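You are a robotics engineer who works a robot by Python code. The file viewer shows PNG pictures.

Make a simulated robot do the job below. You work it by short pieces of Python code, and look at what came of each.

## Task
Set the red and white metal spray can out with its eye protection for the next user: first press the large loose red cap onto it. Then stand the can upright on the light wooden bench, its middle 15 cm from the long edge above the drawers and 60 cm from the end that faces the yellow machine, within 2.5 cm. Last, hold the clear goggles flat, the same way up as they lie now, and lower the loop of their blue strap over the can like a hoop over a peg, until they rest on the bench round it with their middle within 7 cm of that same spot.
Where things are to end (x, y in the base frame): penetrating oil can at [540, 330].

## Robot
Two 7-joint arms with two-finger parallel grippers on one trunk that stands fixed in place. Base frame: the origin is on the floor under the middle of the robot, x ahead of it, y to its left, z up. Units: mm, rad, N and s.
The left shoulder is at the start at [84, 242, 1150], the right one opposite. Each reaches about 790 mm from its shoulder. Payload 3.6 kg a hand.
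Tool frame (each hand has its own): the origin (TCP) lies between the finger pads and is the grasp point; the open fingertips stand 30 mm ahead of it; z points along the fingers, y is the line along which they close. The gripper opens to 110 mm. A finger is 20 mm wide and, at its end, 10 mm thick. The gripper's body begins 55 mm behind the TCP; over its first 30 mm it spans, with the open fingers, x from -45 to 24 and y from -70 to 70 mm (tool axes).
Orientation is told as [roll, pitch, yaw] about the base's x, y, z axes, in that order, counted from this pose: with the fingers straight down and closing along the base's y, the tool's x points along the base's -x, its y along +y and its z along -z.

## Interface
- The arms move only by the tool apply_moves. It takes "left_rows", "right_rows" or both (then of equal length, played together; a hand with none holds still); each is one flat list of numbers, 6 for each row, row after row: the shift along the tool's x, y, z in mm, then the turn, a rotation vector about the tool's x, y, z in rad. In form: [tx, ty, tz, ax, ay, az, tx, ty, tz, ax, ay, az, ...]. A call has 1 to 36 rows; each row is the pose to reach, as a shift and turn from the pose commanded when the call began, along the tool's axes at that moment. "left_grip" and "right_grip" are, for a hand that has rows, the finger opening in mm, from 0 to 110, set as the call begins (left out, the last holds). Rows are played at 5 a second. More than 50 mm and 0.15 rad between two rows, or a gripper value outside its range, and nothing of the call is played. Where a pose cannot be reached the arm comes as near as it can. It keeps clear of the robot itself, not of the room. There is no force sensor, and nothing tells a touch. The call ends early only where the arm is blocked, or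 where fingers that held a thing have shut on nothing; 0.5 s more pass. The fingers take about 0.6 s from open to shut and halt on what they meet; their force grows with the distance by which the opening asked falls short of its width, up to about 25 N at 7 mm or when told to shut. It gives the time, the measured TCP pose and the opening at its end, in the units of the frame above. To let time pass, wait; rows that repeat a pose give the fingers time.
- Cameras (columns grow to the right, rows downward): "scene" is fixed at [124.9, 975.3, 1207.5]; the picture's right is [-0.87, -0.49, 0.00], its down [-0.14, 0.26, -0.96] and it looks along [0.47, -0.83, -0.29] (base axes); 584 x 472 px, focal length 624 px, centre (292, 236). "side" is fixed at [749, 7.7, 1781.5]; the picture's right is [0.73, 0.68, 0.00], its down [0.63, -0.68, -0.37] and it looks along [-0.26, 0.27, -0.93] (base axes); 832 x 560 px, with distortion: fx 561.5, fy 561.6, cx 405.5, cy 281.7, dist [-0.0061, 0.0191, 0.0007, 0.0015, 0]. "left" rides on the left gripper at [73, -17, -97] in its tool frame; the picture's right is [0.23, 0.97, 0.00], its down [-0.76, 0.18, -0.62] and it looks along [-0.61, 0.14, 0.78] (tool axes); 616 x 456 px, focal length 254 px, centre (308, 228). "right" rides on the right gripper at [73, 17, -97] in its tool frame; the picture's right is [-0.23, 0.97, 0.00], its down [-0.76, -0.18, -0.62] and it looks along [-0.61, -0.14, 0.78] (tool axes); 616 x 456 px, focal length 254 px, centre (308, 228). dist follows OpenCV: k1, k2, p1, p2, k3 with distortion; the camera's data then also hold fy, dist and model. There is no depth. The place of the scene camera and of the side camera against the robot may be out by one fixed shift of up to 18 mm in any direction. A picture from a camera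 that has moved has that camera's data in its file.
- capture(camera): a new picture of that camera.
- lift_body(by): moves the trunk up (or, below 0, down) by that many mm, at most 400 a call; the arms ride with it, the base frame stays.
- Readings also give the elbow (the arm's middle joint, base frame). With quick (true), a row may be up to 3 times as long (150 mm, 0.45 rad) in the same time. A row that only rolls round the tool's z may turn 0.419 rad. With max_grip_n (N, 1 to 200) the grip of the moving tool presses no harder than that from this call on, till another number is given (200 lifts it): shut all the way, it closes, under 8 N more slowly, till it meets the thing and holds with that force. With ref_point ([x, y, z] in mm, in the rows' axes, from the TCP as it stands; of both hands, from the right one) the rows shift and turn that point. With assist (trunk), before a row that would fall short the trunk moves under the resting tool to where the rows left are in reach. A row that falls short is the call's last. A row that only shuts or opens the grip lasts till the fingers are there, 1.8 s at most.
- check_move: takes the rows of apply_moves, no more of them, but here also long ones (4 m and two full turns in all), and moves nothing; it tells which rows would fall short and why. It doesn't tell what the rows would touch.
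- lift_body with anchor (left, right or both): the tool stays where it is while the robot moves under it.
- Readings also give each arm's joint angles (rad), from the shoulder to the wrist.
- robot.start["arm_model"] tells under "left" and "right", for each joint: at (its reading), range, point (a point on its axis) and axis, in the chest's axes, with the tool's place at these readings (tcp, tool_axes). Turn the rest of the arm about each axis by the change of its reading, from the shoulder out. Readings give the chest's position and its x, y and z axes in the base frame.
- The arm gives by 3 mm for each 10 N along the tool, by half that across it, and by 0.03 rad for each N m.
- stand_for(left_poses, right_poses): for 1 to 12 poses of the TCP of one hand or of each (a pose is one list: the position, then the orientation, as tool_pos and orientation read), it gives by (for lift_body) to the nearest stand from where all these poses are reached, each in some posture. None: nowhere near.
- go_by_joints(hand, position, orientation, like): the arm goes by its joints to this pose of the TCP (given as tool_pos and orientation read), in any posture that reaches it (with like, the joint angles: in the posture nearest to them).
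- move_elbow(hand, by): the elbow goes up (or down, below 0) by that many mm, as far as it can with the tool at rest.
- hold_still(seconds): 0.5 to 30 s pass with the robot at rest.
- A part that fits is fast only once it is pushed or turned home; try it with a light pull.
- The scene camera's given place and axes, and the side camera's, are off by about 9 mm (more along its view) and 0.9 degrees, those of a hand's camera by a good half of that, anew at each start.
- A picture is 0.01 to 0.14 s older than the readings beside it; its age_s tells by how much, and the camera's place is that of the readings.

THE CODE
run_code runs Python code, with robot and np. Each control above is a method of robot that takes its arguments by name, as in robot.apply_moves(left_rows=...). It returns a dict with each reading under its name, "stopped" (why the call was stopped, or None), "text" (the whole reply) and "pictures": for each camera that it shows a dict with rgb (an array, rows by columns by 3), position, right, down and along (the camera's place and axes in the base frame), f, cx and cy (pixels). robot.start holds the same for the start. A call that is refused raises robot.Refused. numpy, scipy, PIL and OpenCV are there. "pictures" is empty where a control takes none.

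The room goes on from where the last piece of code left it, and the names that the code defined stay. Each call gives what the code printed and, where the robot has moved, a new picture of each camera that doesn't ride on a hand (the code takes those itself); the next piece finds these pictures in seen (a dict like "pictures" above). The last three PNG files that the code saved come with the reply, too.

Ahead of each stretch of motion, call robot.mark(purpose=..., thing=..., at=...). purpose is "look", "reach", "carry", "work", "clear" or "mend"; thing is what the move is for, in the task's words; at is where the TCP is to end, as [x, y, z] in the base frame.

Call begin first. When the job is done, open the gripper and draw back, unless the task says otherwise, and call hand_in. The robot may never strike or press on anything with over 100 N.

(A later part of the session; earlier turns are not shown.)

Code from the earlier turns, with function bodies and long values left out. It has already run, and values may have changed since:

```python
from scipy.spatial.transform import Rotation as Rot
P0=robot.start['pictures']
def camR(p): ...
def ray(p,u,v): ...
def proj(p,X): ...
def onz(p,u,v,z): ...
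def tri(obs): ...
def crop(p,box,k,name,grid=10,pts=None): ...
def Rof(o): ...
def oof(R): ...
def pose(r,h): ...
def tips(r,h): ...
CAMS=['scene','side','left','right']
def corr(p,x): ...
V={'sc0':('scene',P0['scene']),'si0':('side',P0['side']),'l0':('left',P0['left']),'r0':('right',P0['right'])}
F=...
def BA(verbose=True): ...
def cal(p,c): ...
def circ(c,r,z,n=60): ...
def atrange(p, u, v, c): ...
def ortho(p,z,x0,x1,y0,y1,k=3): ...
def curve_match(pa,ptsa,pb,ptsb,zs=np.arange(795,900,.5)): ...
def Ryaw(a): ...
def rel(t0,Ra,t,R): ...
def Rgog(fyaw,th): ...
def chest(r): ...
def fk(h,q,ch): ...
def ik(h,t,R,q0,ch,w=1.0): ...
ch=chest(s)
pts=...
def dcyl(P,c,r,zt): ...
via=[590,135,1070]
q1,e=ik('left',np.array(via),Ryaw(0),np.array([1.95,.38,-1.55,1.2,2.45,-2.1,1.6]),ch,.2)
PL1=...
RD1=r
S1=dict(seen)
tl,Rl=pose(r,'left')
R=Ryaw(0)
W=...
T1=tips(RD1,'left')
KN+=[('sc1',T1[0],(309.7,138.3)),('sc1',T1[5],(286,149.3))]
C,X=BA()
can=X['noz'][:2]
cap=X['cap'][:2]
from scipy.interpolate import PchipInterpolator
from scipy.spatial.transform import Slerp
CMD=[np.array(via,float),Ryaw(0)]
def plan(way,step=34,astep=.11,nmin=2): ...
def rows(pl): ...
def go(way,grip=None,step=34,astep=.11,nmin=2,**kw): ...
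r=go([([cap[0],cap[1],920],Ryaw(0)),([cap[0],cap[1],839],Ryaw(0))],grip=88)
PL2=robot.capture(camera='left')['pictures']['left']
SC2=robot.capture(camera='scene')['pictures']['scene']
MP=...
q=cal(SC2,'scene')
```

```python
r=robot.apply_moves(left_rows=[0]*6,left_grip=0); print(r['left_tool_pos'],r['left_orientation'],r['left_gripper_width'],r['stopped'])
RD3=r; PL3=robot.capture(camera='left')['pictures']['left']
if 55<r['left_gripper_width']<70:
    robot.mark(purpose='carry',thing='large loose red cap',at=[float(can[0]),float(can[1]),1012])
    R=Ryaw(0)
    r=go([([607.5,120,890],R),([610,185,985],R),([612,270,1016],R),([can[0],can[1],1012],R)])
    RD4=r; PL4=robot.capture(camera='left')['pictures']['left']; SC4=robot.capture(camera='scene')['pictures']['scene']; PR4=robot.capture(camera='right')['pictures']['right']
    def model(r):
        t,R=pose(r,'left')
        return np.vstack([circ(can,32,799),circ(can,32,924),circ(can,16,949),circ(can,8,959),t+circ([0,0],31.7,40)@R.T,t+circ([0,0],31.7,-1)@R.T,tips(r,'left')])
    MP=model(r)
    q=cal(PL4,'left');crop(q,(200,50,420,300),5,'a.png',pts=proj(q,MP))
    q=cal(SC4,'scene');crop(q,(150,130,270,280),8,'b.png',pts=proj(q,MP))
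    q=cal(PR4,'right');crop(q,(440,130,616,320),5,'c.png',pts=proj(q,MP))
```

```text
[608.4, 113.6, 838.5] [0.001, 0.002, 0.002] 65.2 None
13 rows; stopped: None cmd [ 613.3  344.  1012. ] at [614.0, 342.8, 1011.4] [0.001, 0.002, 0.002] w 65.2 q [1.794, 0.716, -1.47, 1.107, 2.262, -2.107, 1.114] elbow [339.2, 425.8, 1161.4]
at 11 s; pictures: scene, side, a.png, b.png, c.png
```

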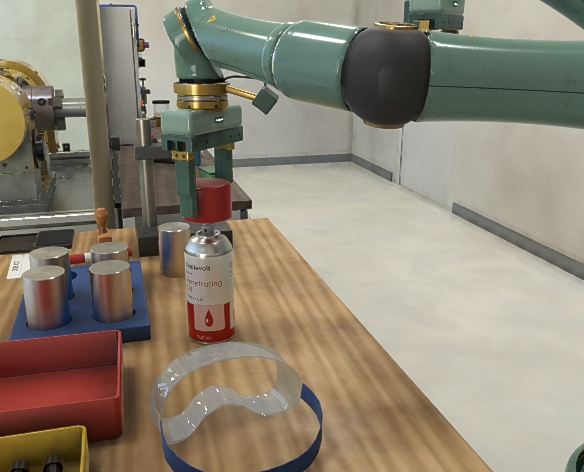

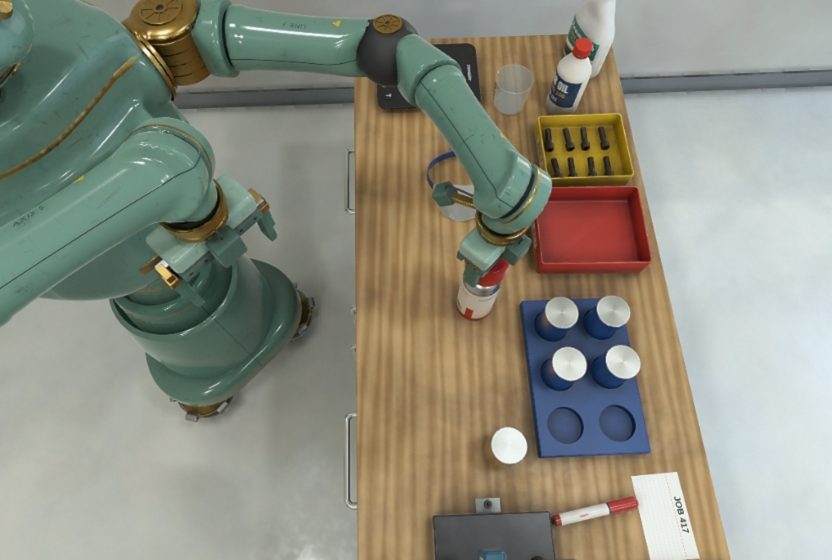

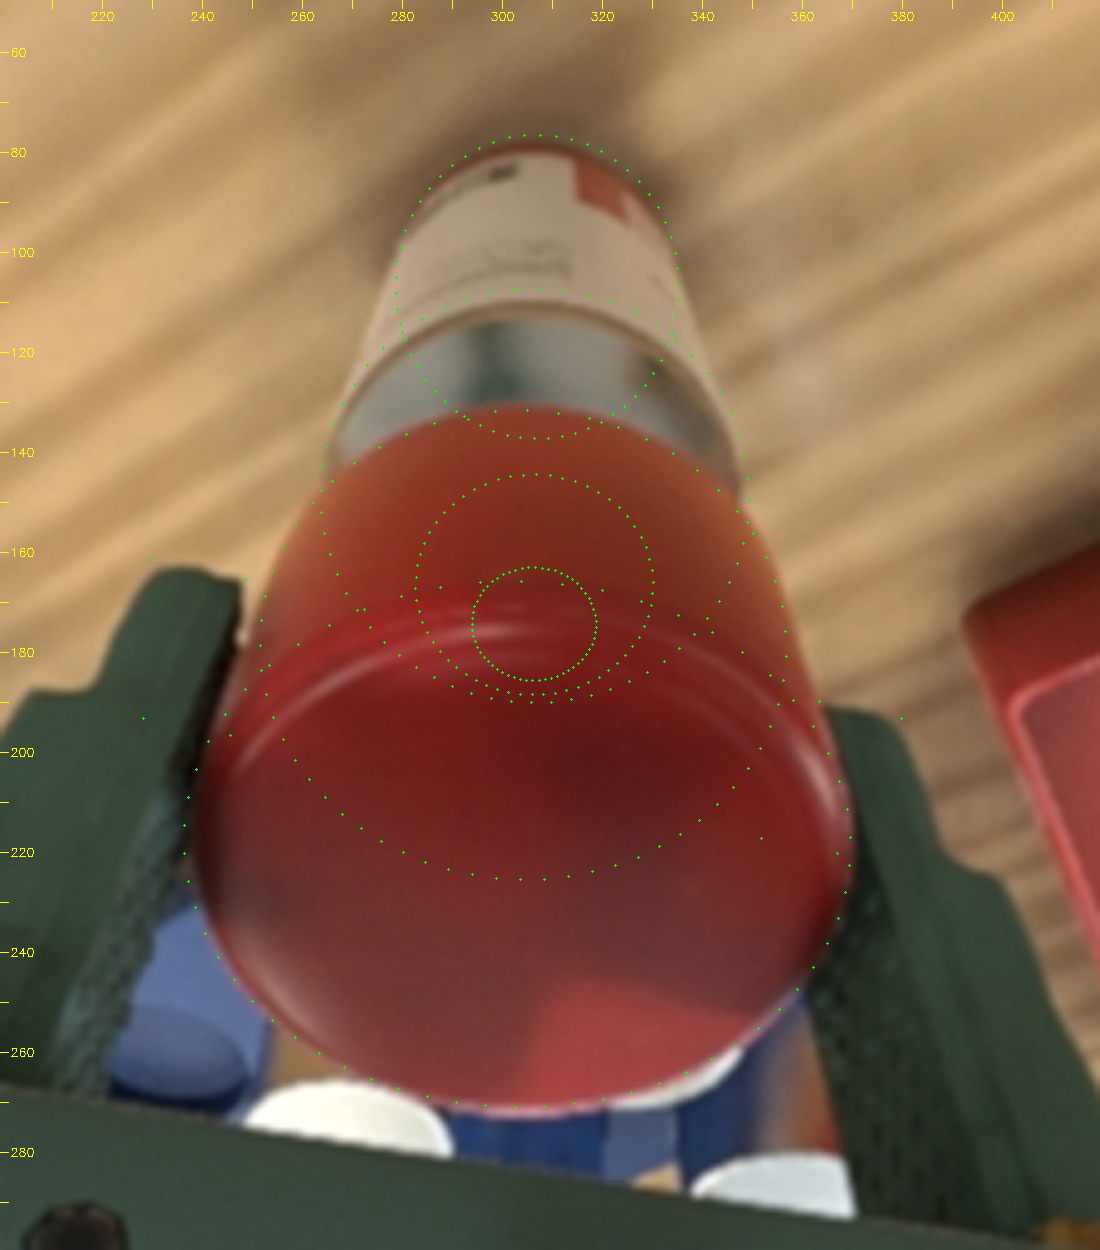

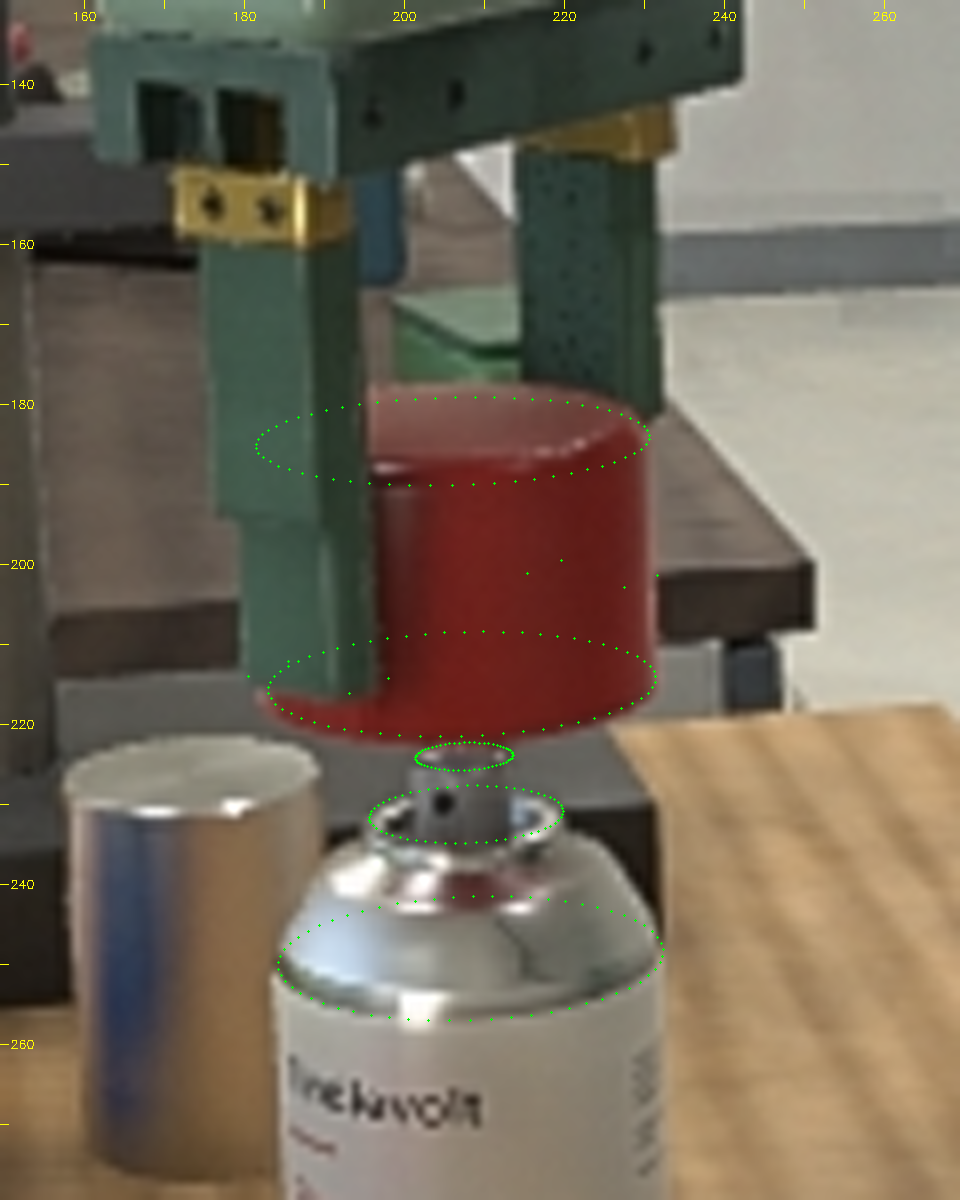

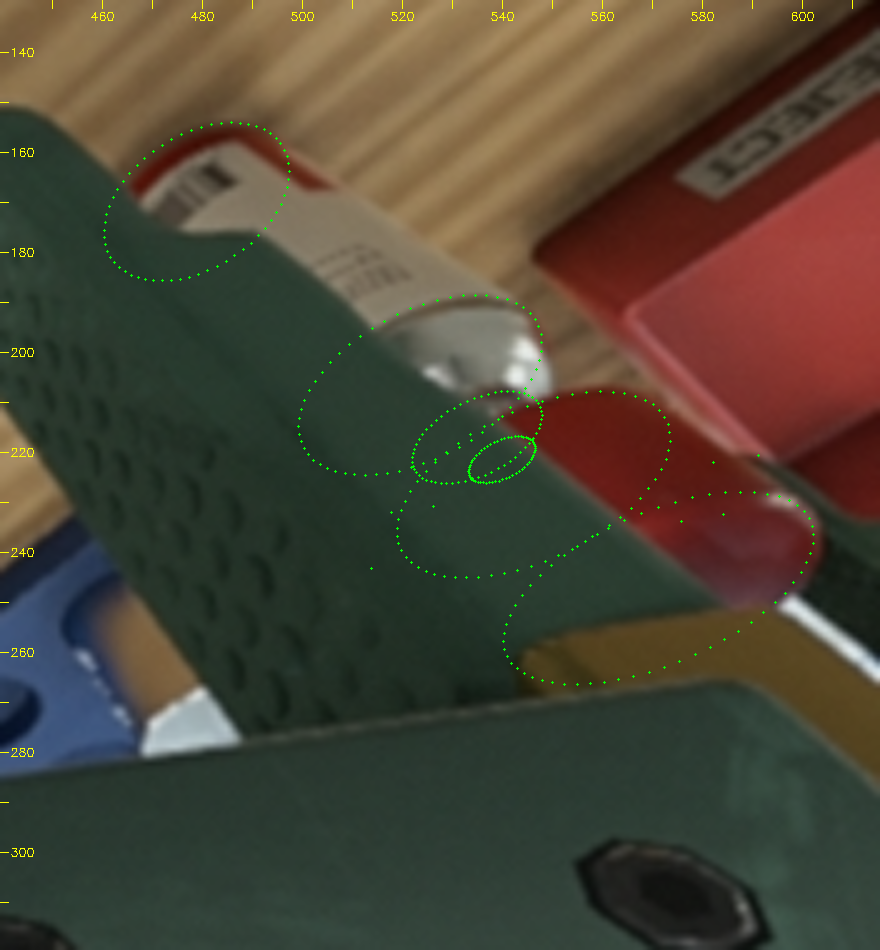

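```python
t,R=pose(RD4,'left'); print(PL4['position'],t+R@[73,-17,-97])
robot.mark(purpose='carry',thing='large loose red cap',at=[613.0,345.0,975])
r=go([([613.0,345.0,975],Ryaw(0))],step=12)
def look(tag=''):
    global PL,SC,SI
    PL=robot.capture(camera='left')['pictures']['left']; SC=robot.capture(camera='scene')['pictures']['scene']; SI=robot.capture(camera='side')['pictures']['side']
look()
t,R=pose(r,'left'); print(PL['position'],t+R@[73,-17,-97])
def model(r):
    t,R=pose(r,'left')
    return np.vstack([circ(can,31.7,799),circ(can,31.7,925),t+circ([0,0],32.7,40.5)@R.T])
MP=model(r)
q=cal(PL,'left');crop(q,(220,60,390,220),7,'a.png',pts=proj(q,MP))
q=cal(SC,'scene');crop(q,(165,190,250,290),11,'b.png',pts=proj(q,MP))
q=cal(SI,'side');crop(q,(440,240,530,330),11,'c.png',pts=proj(q,MP))
```

```text
[ 541.8  325.3 1109. ] [ 541.22845135  325.55743103 1108.52875744]
5 rows; stopped: None cmd [613. 345. 975.] at [613.9, 345.0, 974.8] [0.001, 0.002, 0.002] w 65.2 q [1.719, 0.724, -1.457, 1.119, 2.18, -2.019, 1.065] elbow [338.7, 429.0, 1144.7]
[ 541.1  328.3 1072.3] [ 541.12845135  327.75743103 1071.92875744]
at 12 s; pictures: scene, side, a.png, b.png, c.png
```

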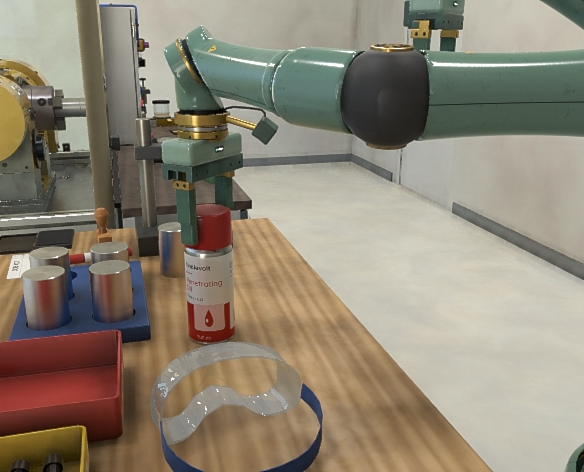

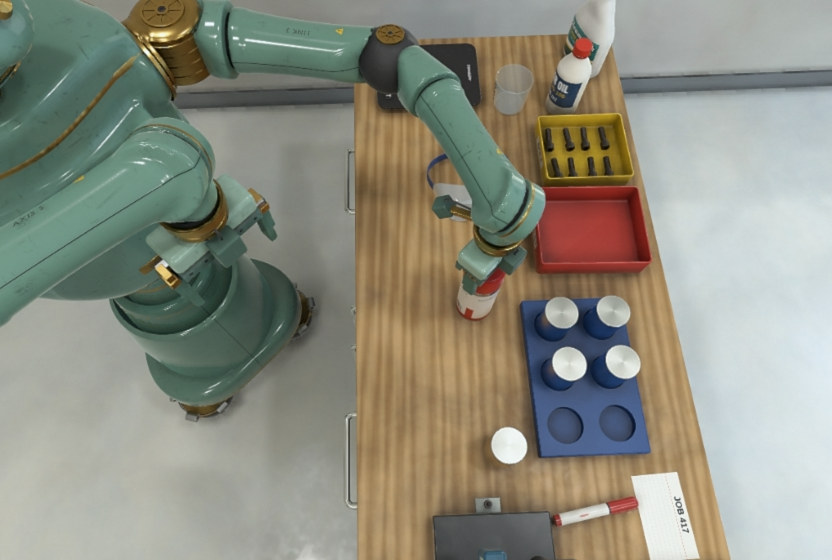

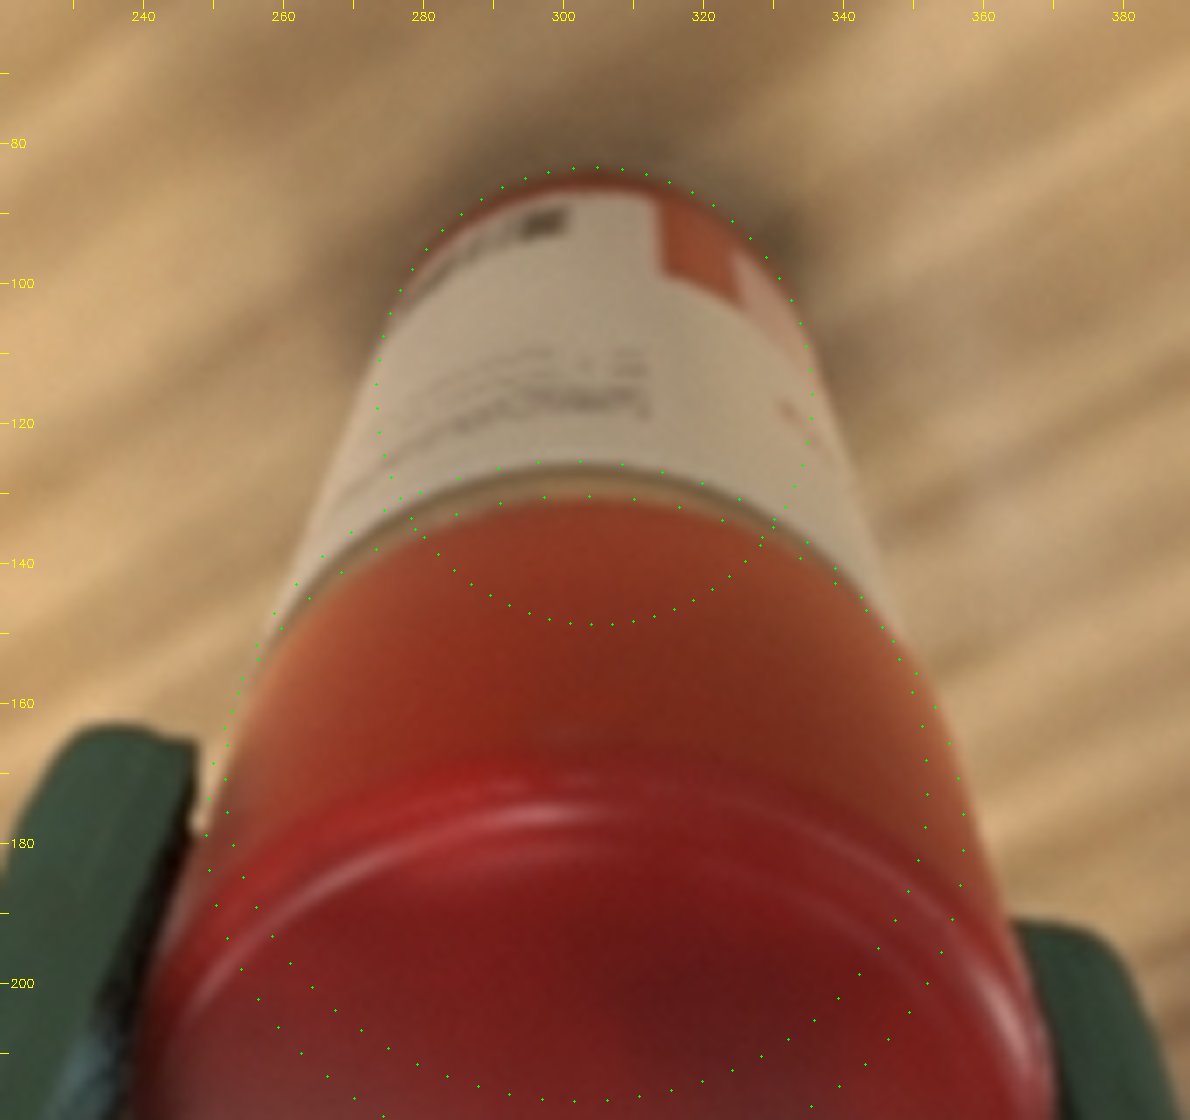

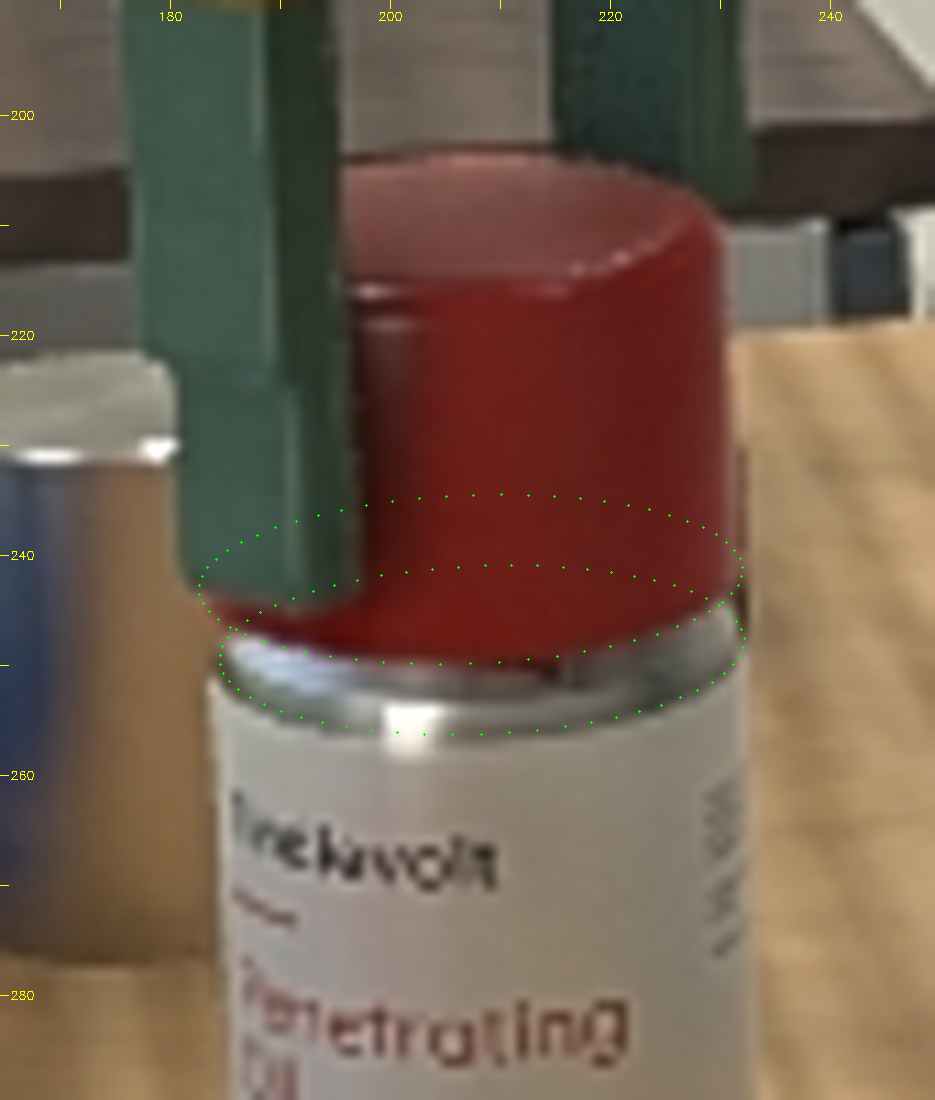

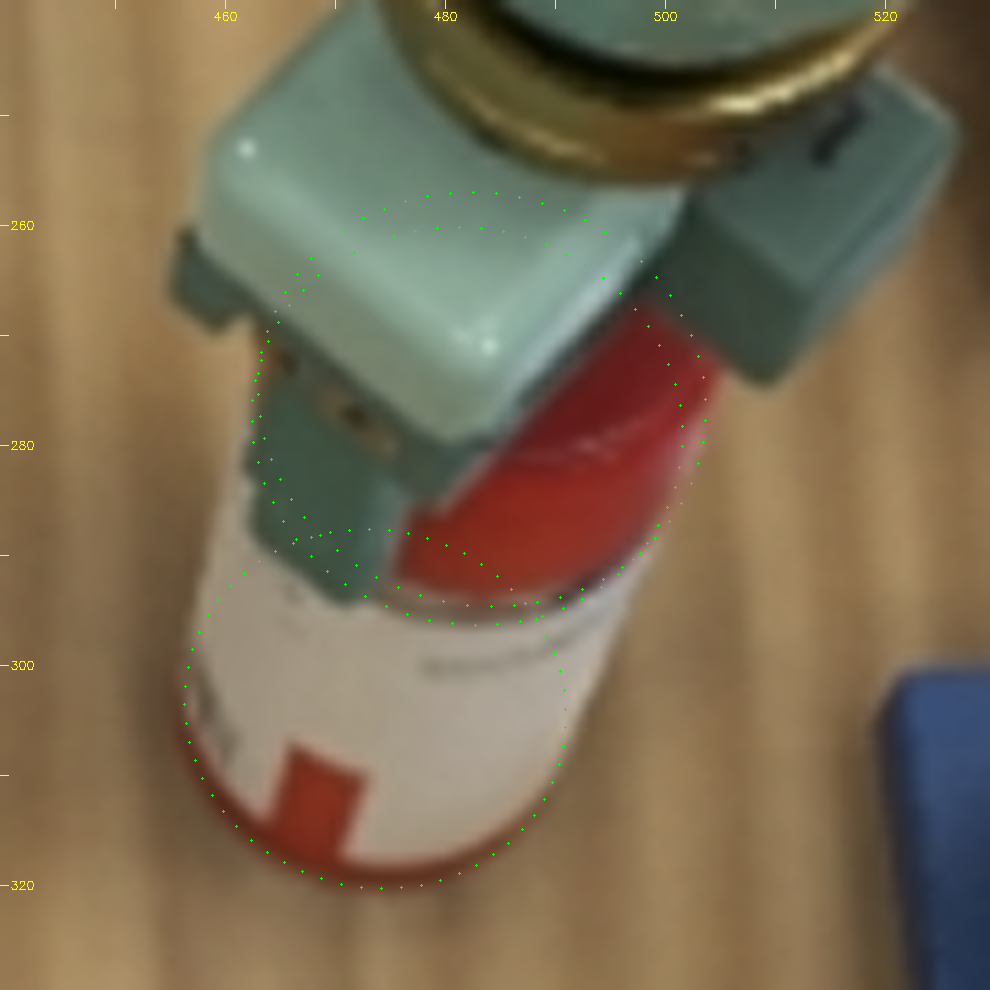

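```python
PL5,SC5=PL,SC
robot.mark(purpose='work',thing='large loose red cap',at=[612.7,344.2,957])
r=go([([612.7,344.2,969],Ryaw(0)),([612.7,344.2,957],Ryaw(0))],step=3.5)
look(); MP=model(r)
q=cal(PL,'left');crop(q,(200,60,410,290),5,'a.png',pts=proj(q,MP))
q=cal(SC,'scene');crop(q,(165,190,250,350),8,'b.png',pts=proj(q,MP))
print(r['text'])
```

```text
7 rows; stopped: None cmd [612.7 344.2 957. ] at [614.3, 343.0, 968.4] [0.002, -0.004, 0.003] w 65.2 q [1.702, 0.726, -1.452, 1.122, 2.157, -1.997, 1.056] elbow [337.8, 426.6, 1141.8]
clock: 13.9
left_tool_pos: [614.3, 343.0, 968.4]
left_orientation: [0.002, -0.004, 0.003]
left_gripper_width: 65.2
left_joint angles: [1.702, 0.726, -1.452, 1.122, 2.157, -1.997, 1.056]
left_elbow: [337.8, 426.6, 1141.8]
right_tool_pos: [404.9, 64.2, 1153.6]
right_orientation: [0.0, -0.001, -0.001]
right_gripper_width: 110.0
right_joint angles: [2.34, 0.012, -1.634, 1.466, -1.602, 1.929, -2.328]
right_elbow: [340.7, -215.2, 1323.7]
left joints allow a turn about the tool's z of: [4.363, -2.094]
trunk travel left (down, up): [-267.0, 496.0]
chest position: [62.4, 0.1, 1155.1]
chest axes: [[0.9842, 0.0001, -0.1773], [0.0, 1.0, 0.0007], [0.1773, -0.0007, 0.9842]]
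at 14 s; pictures: scene, side, a.png, b.png
```

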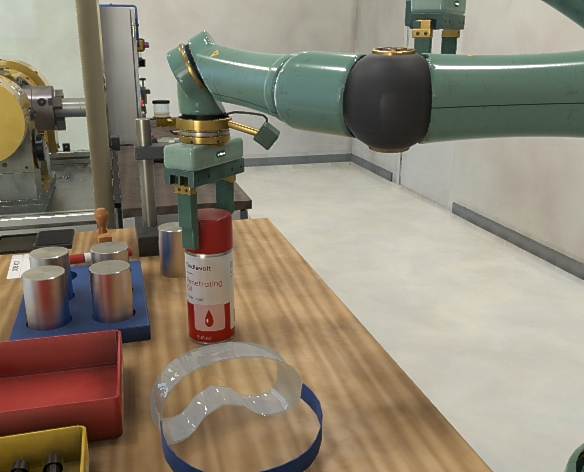

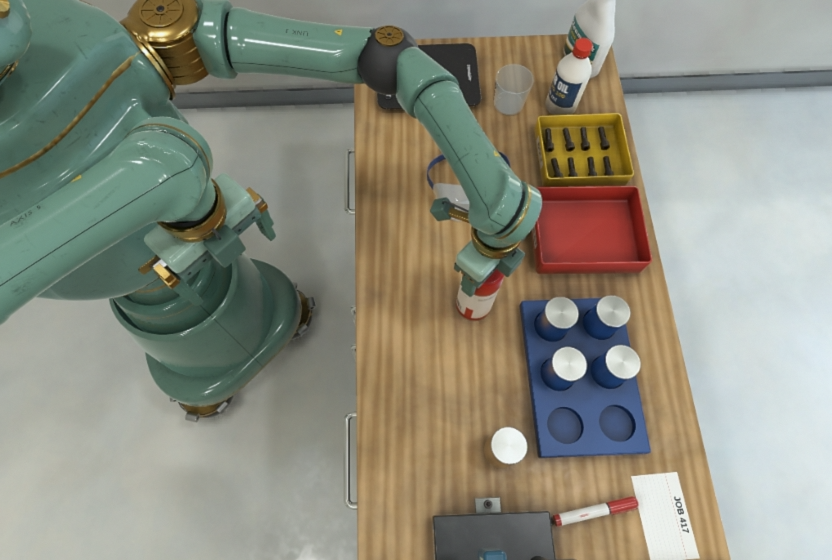

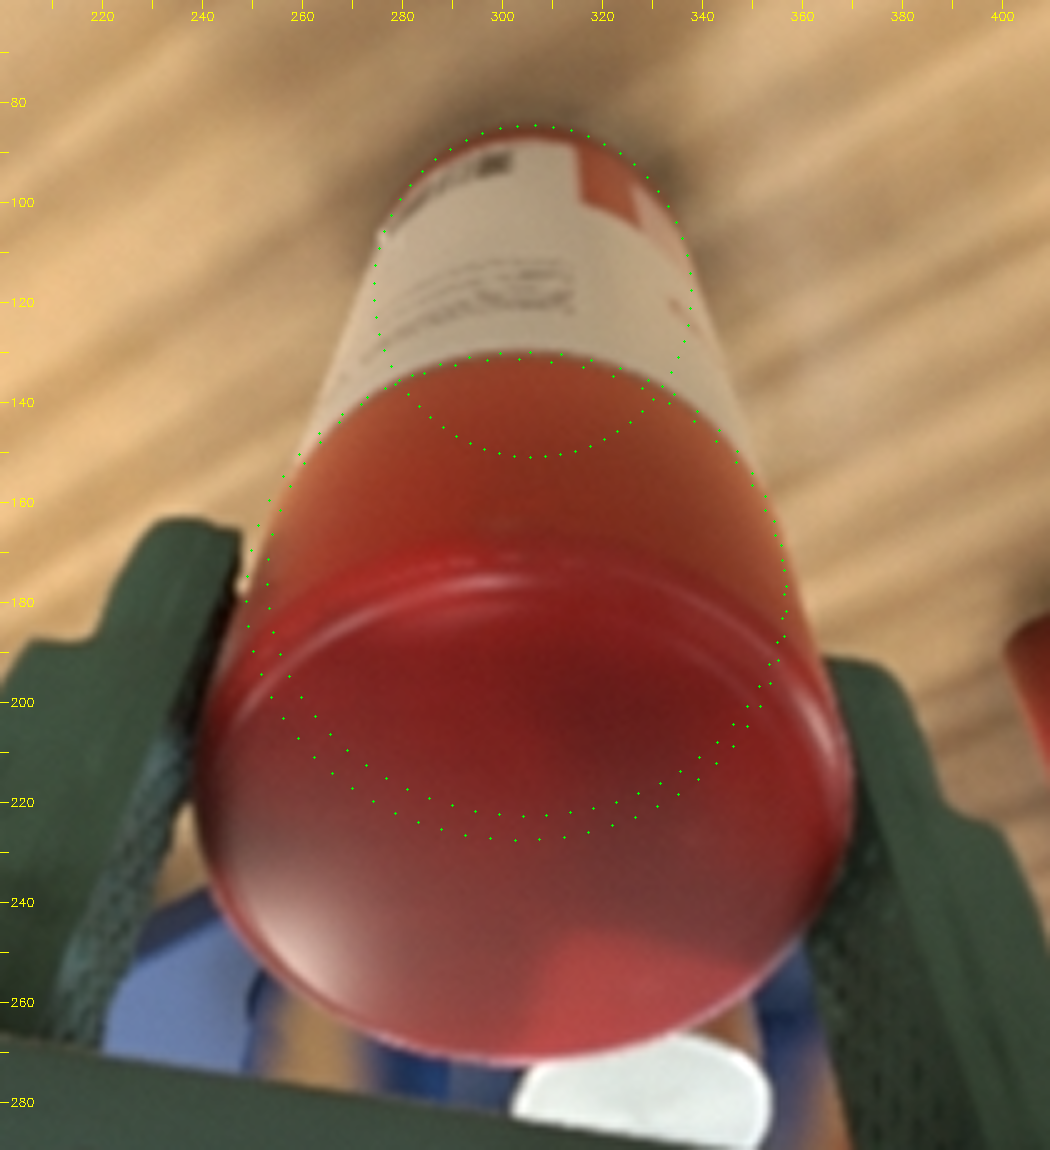

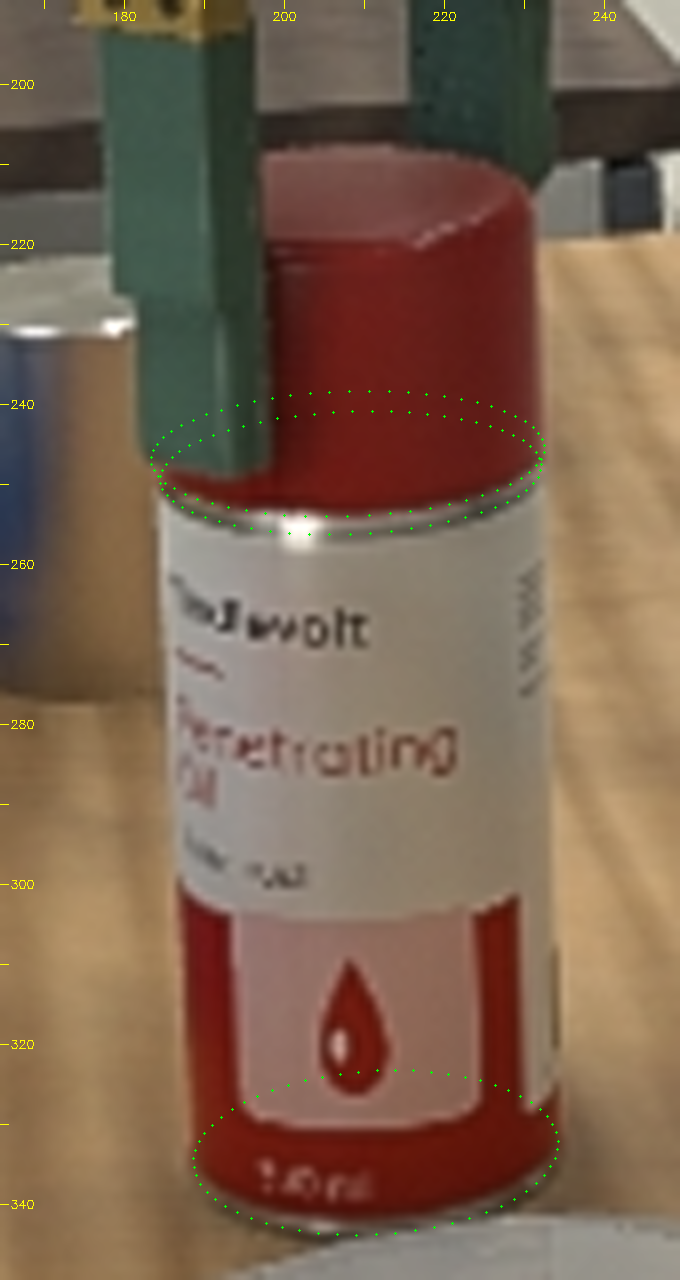

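```python
PL6,SC6=PL,SC
robot.mark(purpose='work',thing='large loose red cap',at=[612.7,344.2,982])
r=go([([612.7,344.2,982],Ryaw(0))],step=7)
look(); MP=model(r)
q=cal(PL,'left');crop(q,(200,60,410,290),5,'a.png',pts=proj(q,MP))
q=cal(SC,'scene');crop(q,(165,190,250,350),8,'b.png',pts=proj(q,MP))
```

```text
5 rows; stopped: None cmd [612.7 344.2 982. ] at [611.9, 345.4, 982.9] [0.002, 0.002, 0.001] w 65.2 q [1.735, 0.731, -1.457, 1.131, 2.199, -2.044, 1.084] elbow [334.3, 429.3, 1152.5]
at 15 s; pictures: scene, side, a.png, b.png
```

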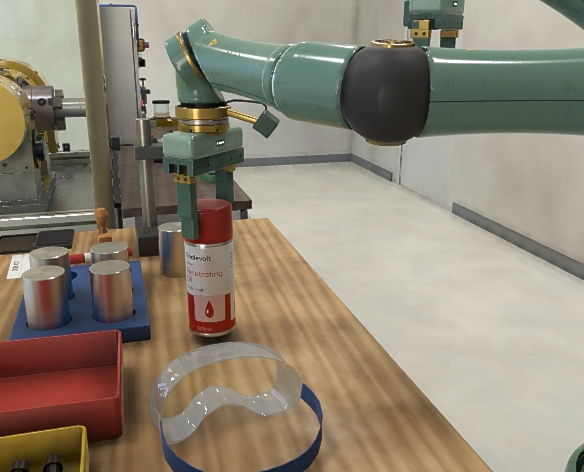

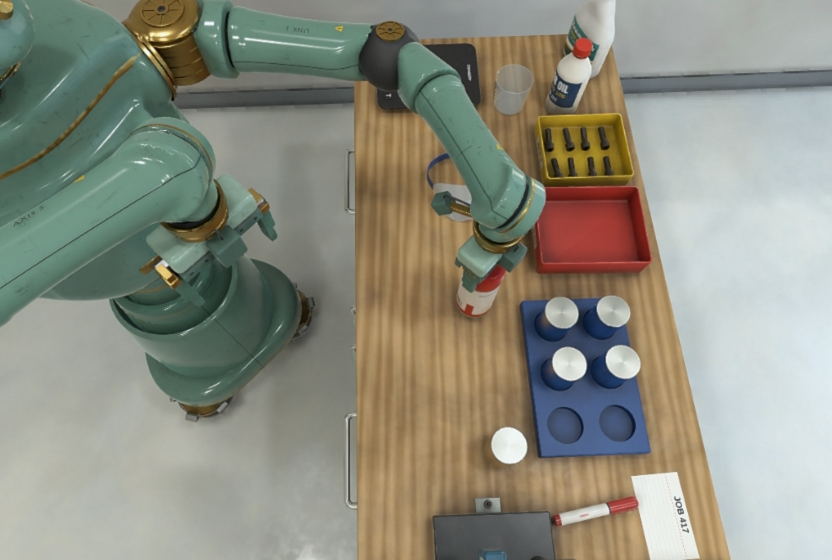

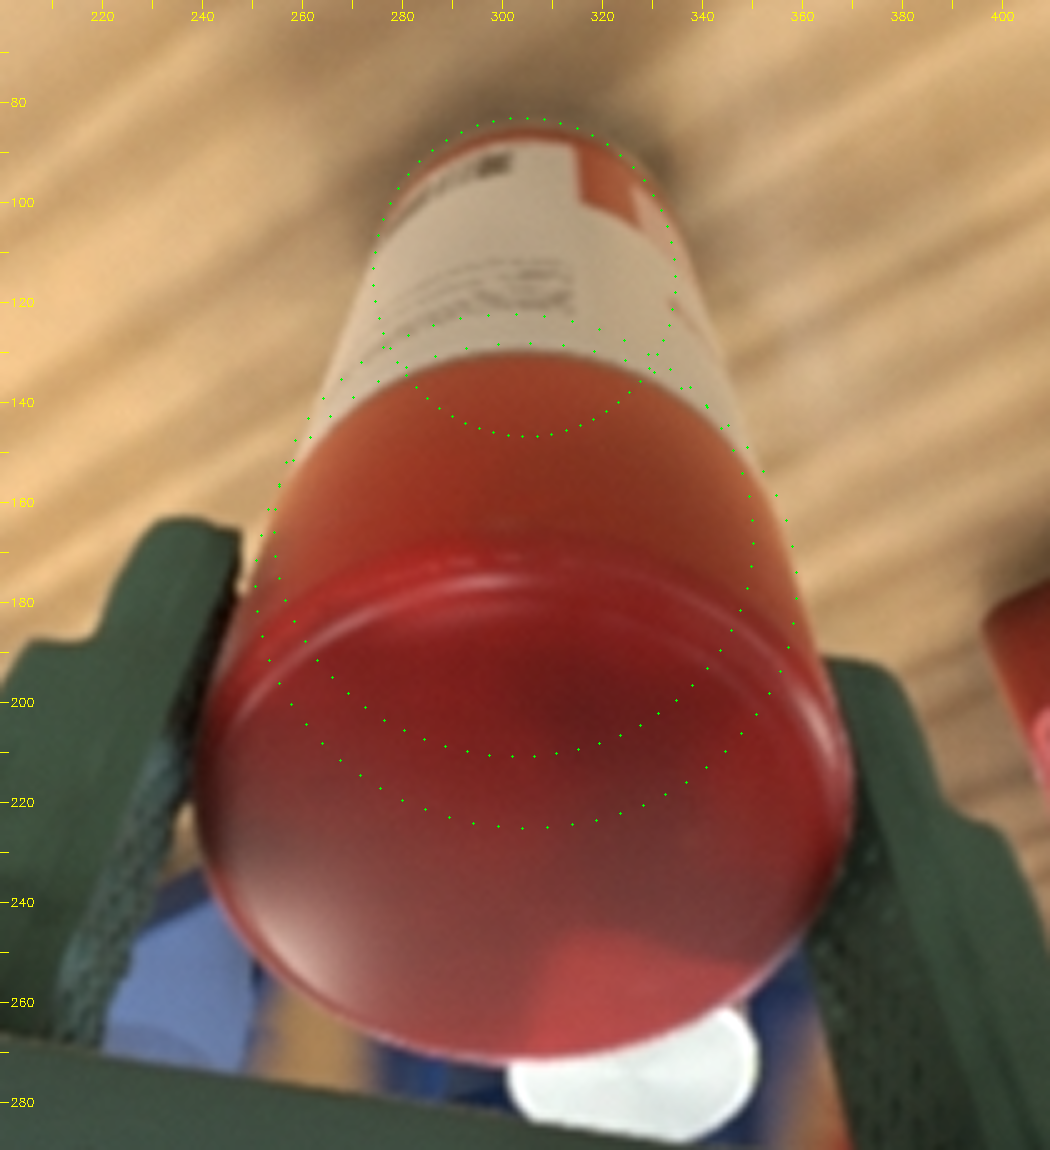

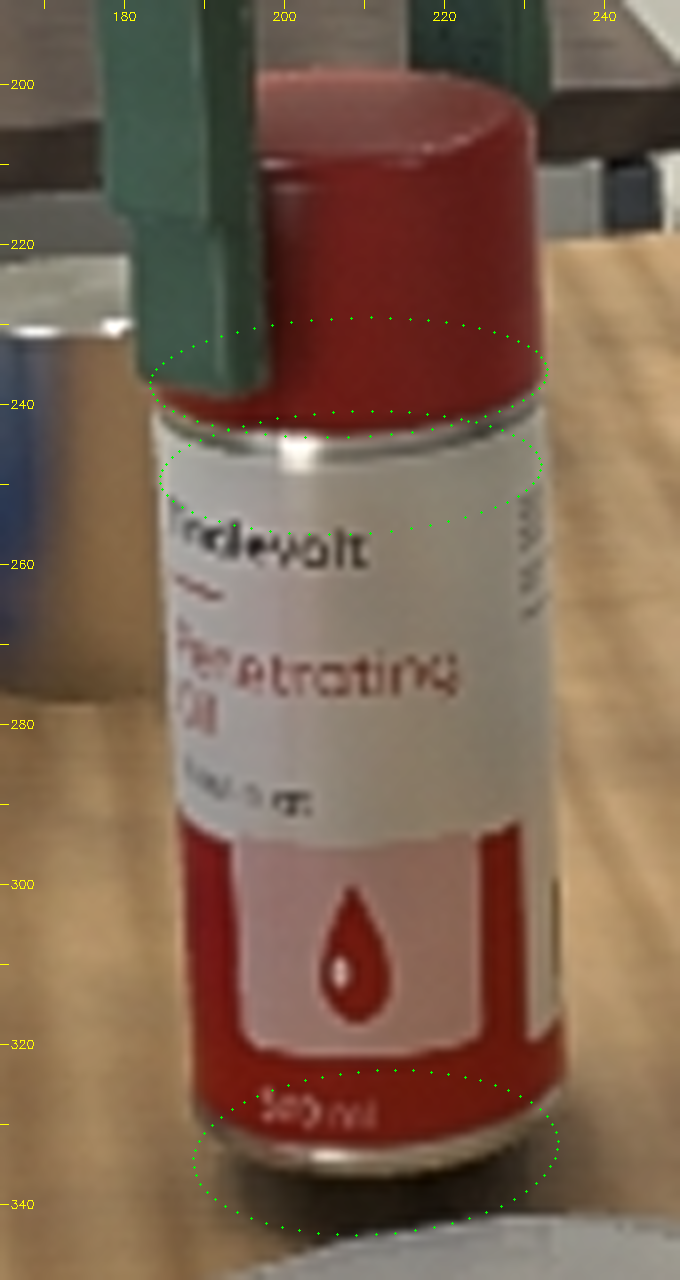

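```python
robot.mark(purpose='carry',thing='red and white metal spray can',at=[539.5,330,967.5])
r=go([([548,331.5,981],Ryaw(0)),([539.5,330,975],Ryaw(0)),([539.5,330,967.5],Ryaw(0))],step=12)
look(); t,R=pose(r,'left'); MP=np.vstack([circ(t,32,799),t+circ([0,0],32.7,40.5)@R.T])
q=cal(PL,'left');crop(q,(200,0,616,300),3,'a.png',pts=proj(q,MP))
q=cal(SC,'scene');crop(q,(140,190,340,472),5,'b.png',pts=proj(q,MP))
PL7,SC7,RD7=PL,SC,r
```

```text
10 rows; stopped: None cmd [539.5 330.  967.5] at [538.5, 330.5, 968.6] [0.002, 0.002, 0.003] w 65.2 q [1.714, 0.944, -1.491, 1.58, 2.203, -1.986, 1.292] elbow [291.8, 475.2, 1144.4]
at 18 s; pictures: scene, side, a.png, b.png
```

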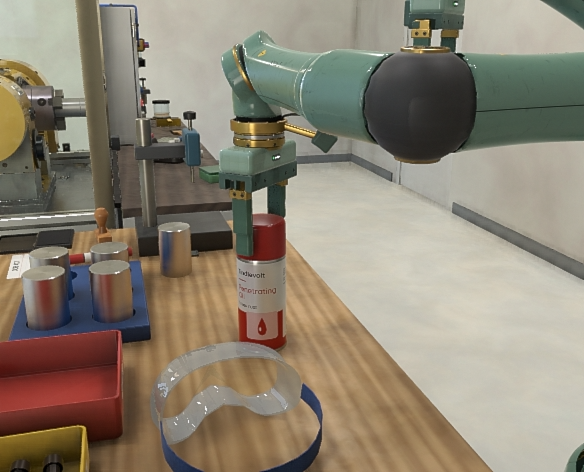

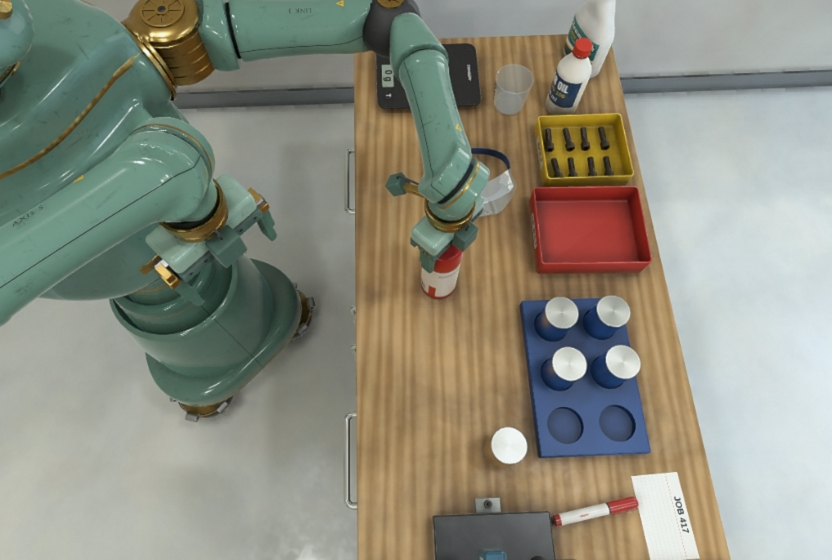

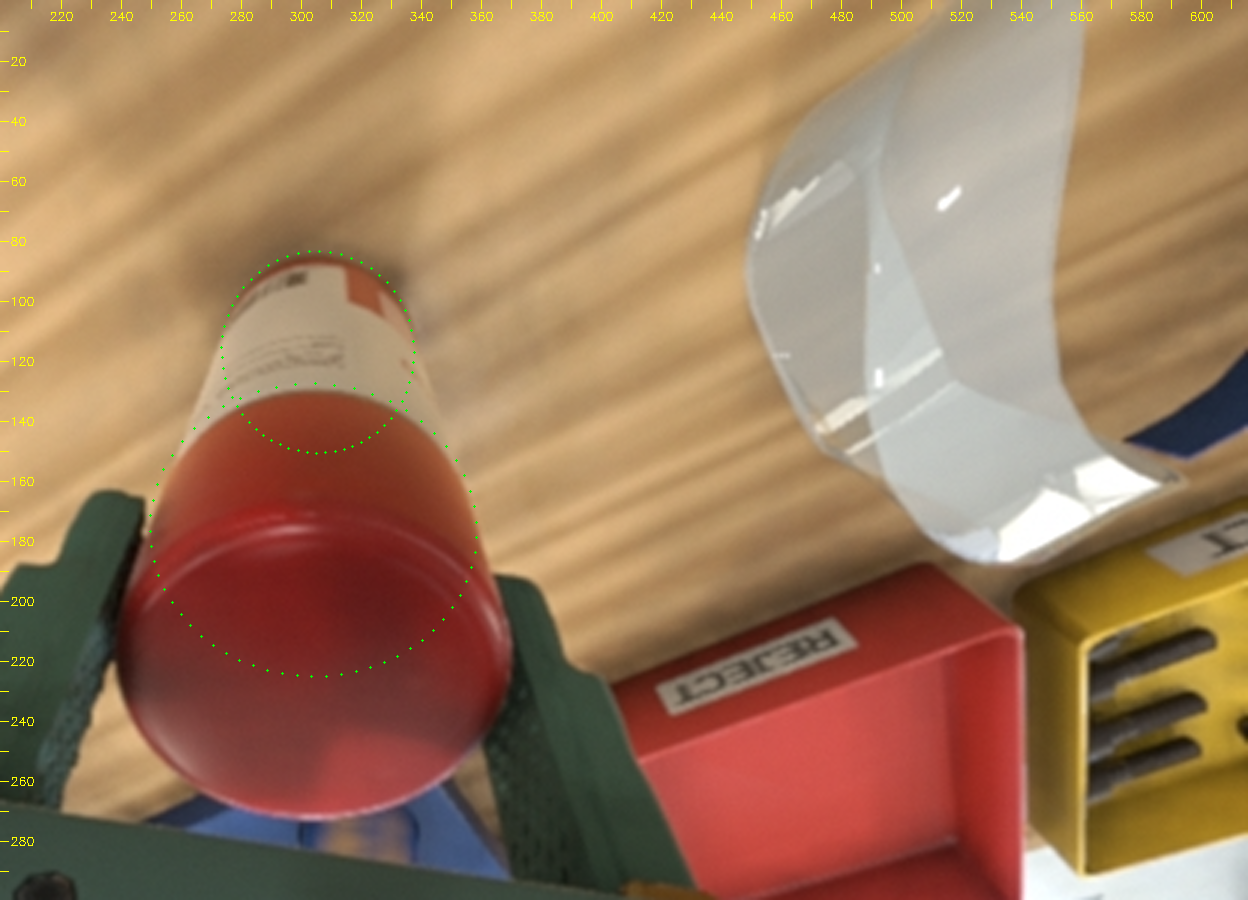

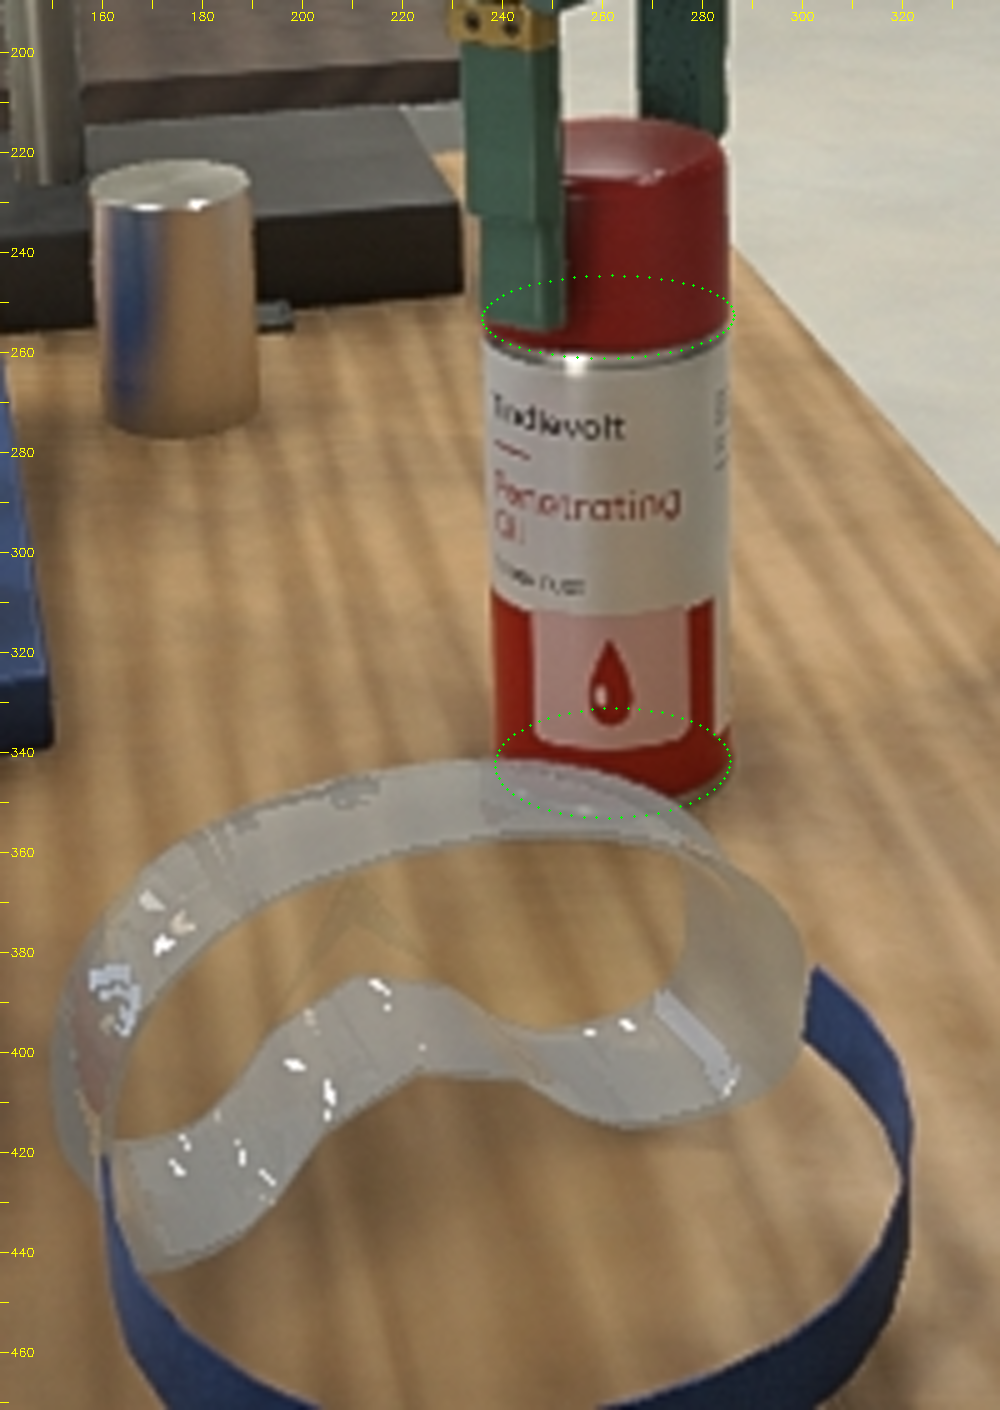

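```python
Q0={c:cal(P0[c],c) for c in CAMS}; Q7=cal(PL7,'left')
e1=tri([(Q0['scene'],302.7,382.7),(Q0['side'],433,183.5),(Q0['left'],307.3,151)]);e2=tri([(Q0['scene'],160.5,420),(Q0['side'],509,168.5),(Q0['left'],361.5,208.5),(Q7,595,152)]);print(e1,e2)
GO=(e1[0]+e2[0])/2;GO[2]=0; gl=e2[0]-e1[0];gl[2]=0;gl/=np.linalg.norm(gl); gf=np.array([gl[1],-gl[0],0]); print(GO,np.degrees(np.arctan2(gf[1],gf[0])))
def cm(pa,ptsa,pb,ptsb,zs):
    B=np.array(ptsb,float); t=np.linspace(0,len(B)-1,600); B=PchipInterpolator(range(len(B)),B)(t); out=[]
    for uv in ptsa:
        Ps=np.array([onz(pa,*uv,z) for z in zs]); d=np.linalg.norm(proj(pb,Ps)[:,None]-B[None],axis=2).min(1); i=d.argmin(); P=Ps[i]; out.append(P)
        print('  ',uv,'f %.1f l %.1f z %.1f'%((P-GO)@gf,(P-GO)@gl,P[2]),d[i].round(1))
    return np.array(out)
zt=np.arange(840,895,.5); zb=np.arange(790,845,.5)
print('top front');TF=cm(Q7,[(489,60),(488,90),(488,120),(490,145),(497,167),(510,181),(525,187)],Q0['scene'],[(150,400),(153,385),(162,370),(175,357),(190,349),(210,343.5),(230,341.3),(250,342.3),(265,346),(277,353)],zt)
print('top rear');TRr=cm(Q7,[(560,20),(557,50),(552,80),(551,100),(553,125),(562,141),(578,151)],Q0['scene'],[(160.5,415),(164,397),(175,382),(190,370),(210,362),(230,357.5),(250,355.7),(265,356.5),(277,359.5),(290,366),(299,378)],zt)
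print('bottom front');BF=cm(Q0['scene'],[(170,418),(182,412),(192,398),(205,387),(212,385),(227,386),(240,393),(252,395),(265,392),(274,385)],Q0['side'],[(438,205),(444,214),(452,219),(461,220.5),(475,217.5),(487,214.5),(497,213),(505,205),(512,193),(515,185)],zb)
print('bottom rear');BR=cm(Q0['scene'],[(170,444),(185,439),(195,428),(205,415),(223,404.5),(243,405),(255,412),(268,415),(285,412)],Q0['left'],[(307,155),(309,168),(314,180),(321,189),(327,192.5),(335,192.3),(345,195),(353,199),(358,204)],zb)
print('strap top');ST=cm(Q0['scene'],[(312,391),(320,403),(322,415),(318,432),(308,448),(290,460),(265,470),(200,470),(180,458),(167,443)],Q0['side'],[(433,183.5),(428.5,178),(426.7,172),(431,161),(440,155),(455,150),(475,147.5),(492,149),(503,154),(508.5,161)],np.arange(800,860,.5))
```

```text
(array([405.37682669, 462.88582947, 843.85923152]), [0.6, 0.8, 1.0]) (array([492.43730543, 588.88408643, 843.2495812 ]), [0.7, 2.3, 1.6, 0.8])
[448.90706606 525.88495795   0.        ] -34.64314441897708
top front
   (489, 60) f 54.2 l -67.1 z 859.0 0.1
   (488, 90) f 63.3 l -52.5 z 866.0 0.2
   (488, 120) f 71.2 l -33.9 z 869.5 0.2
   (490, 145) f 76.8 l -14.5 z 871.0 0.2
   (497, 167) f 78.7 l 8.6 z 871.0 0.1
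   (510, 181) f 74.4 l 30.6 z 870.0 0.1
   (525, 187) f 65.4 l 48.9 z 867.0 0.0
top rear
   (560, 20) f 17.2 l -62.0 z 864.5 0.3
   (557, 50) f 24.5 l -48.8 z 869.5 0.1
   (552, 80) f 31.6 l -33.3 z 871.5 0.2
   (551, 100) f 35.0 l -20.2 z 872.0 0.1
   (553, 125) f 37.9 l -0.4 z 872.5 0.3
   (562, 141) f 35.7 l 17.3 z 873.0 0.2
   (578, 151) f 28.9 l 33.3 z 874.5 0.2
bottom front
   (170, 418) f 58.1 l 53.8 z 803.5 0.0
   (182, 412) f 67.9 l 37.7 z 800.5 0.0
   (192, 398) f 73.1 l 24.0 z 811.5 0.1
   (205, 387) f 76.1 l 7.6 z 819.5 0.0
   (212, 385) f 76.7 l -1.0 z 819.5 0.0
   (227, 386) f 75.1 l -18.3 z 814.5 0.1
   (240, 393) f 70.7 l -32.3 z 804.0 0.1
   (252, 395) f 65.3 l -45.0 z 801.0 0.0
   (265, 392) f 58.7 l -58.6 z 805.0 0.1
   (274, 385) f 53.0 l -67.4 z 815.0 0.2
bottom rear
   (170, 444) f 10.0 l 67.1 z 806.5 0.1
   (185, 439) f 22.3 l 48.2 z 798.5 0.1
   (195, 428) f 35.4 l 33.2 z 799.0 0.0
   (205, 415) f 39.9 l 20.2 z 808.5 0.1
   (223, 404.5) f 37.9 l 0.2 z 817.0 0.2
   (243, 405) f 35.6 l -22.1 z 811.5 0.1
   (255, 412) f 32.2 l -34.8 z 801.0 0.1
   (268, 415) f 24.8 l -47.2 z 798.0 0.1
   (285, 412) f 12.4 l -62.0 z 805.0 2.3
strap top
   (312, 391) f -12.6 l -81.6 z 840.0 0.2
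   (320, 403) f -40.2 l -76.1 z 843.0 0.0
   (322, 415) f -41.3 l -78.1 z 829.0 0.1
   (318, 432) f -62.9 l -61.8 z 827.5 0.1
   (308, 448) f -73.0 l -45.5 z 821.0 0.0
   (290, 460) f -79.1 l -23.3 z 819.0 0.1
   (265, 470) f -80.1 l 2.7 z 817.5 0.2
   (200, 470) f -62.8 l 59.0 z 824.5 0.1
   (180, 458) f -47.1 l 72.5 z 831.0 0.1
   (167, 443) f -28.0 l 79.0 z 836.5 0.1
at 18 s; pictures: none, as the robot has not moved
```

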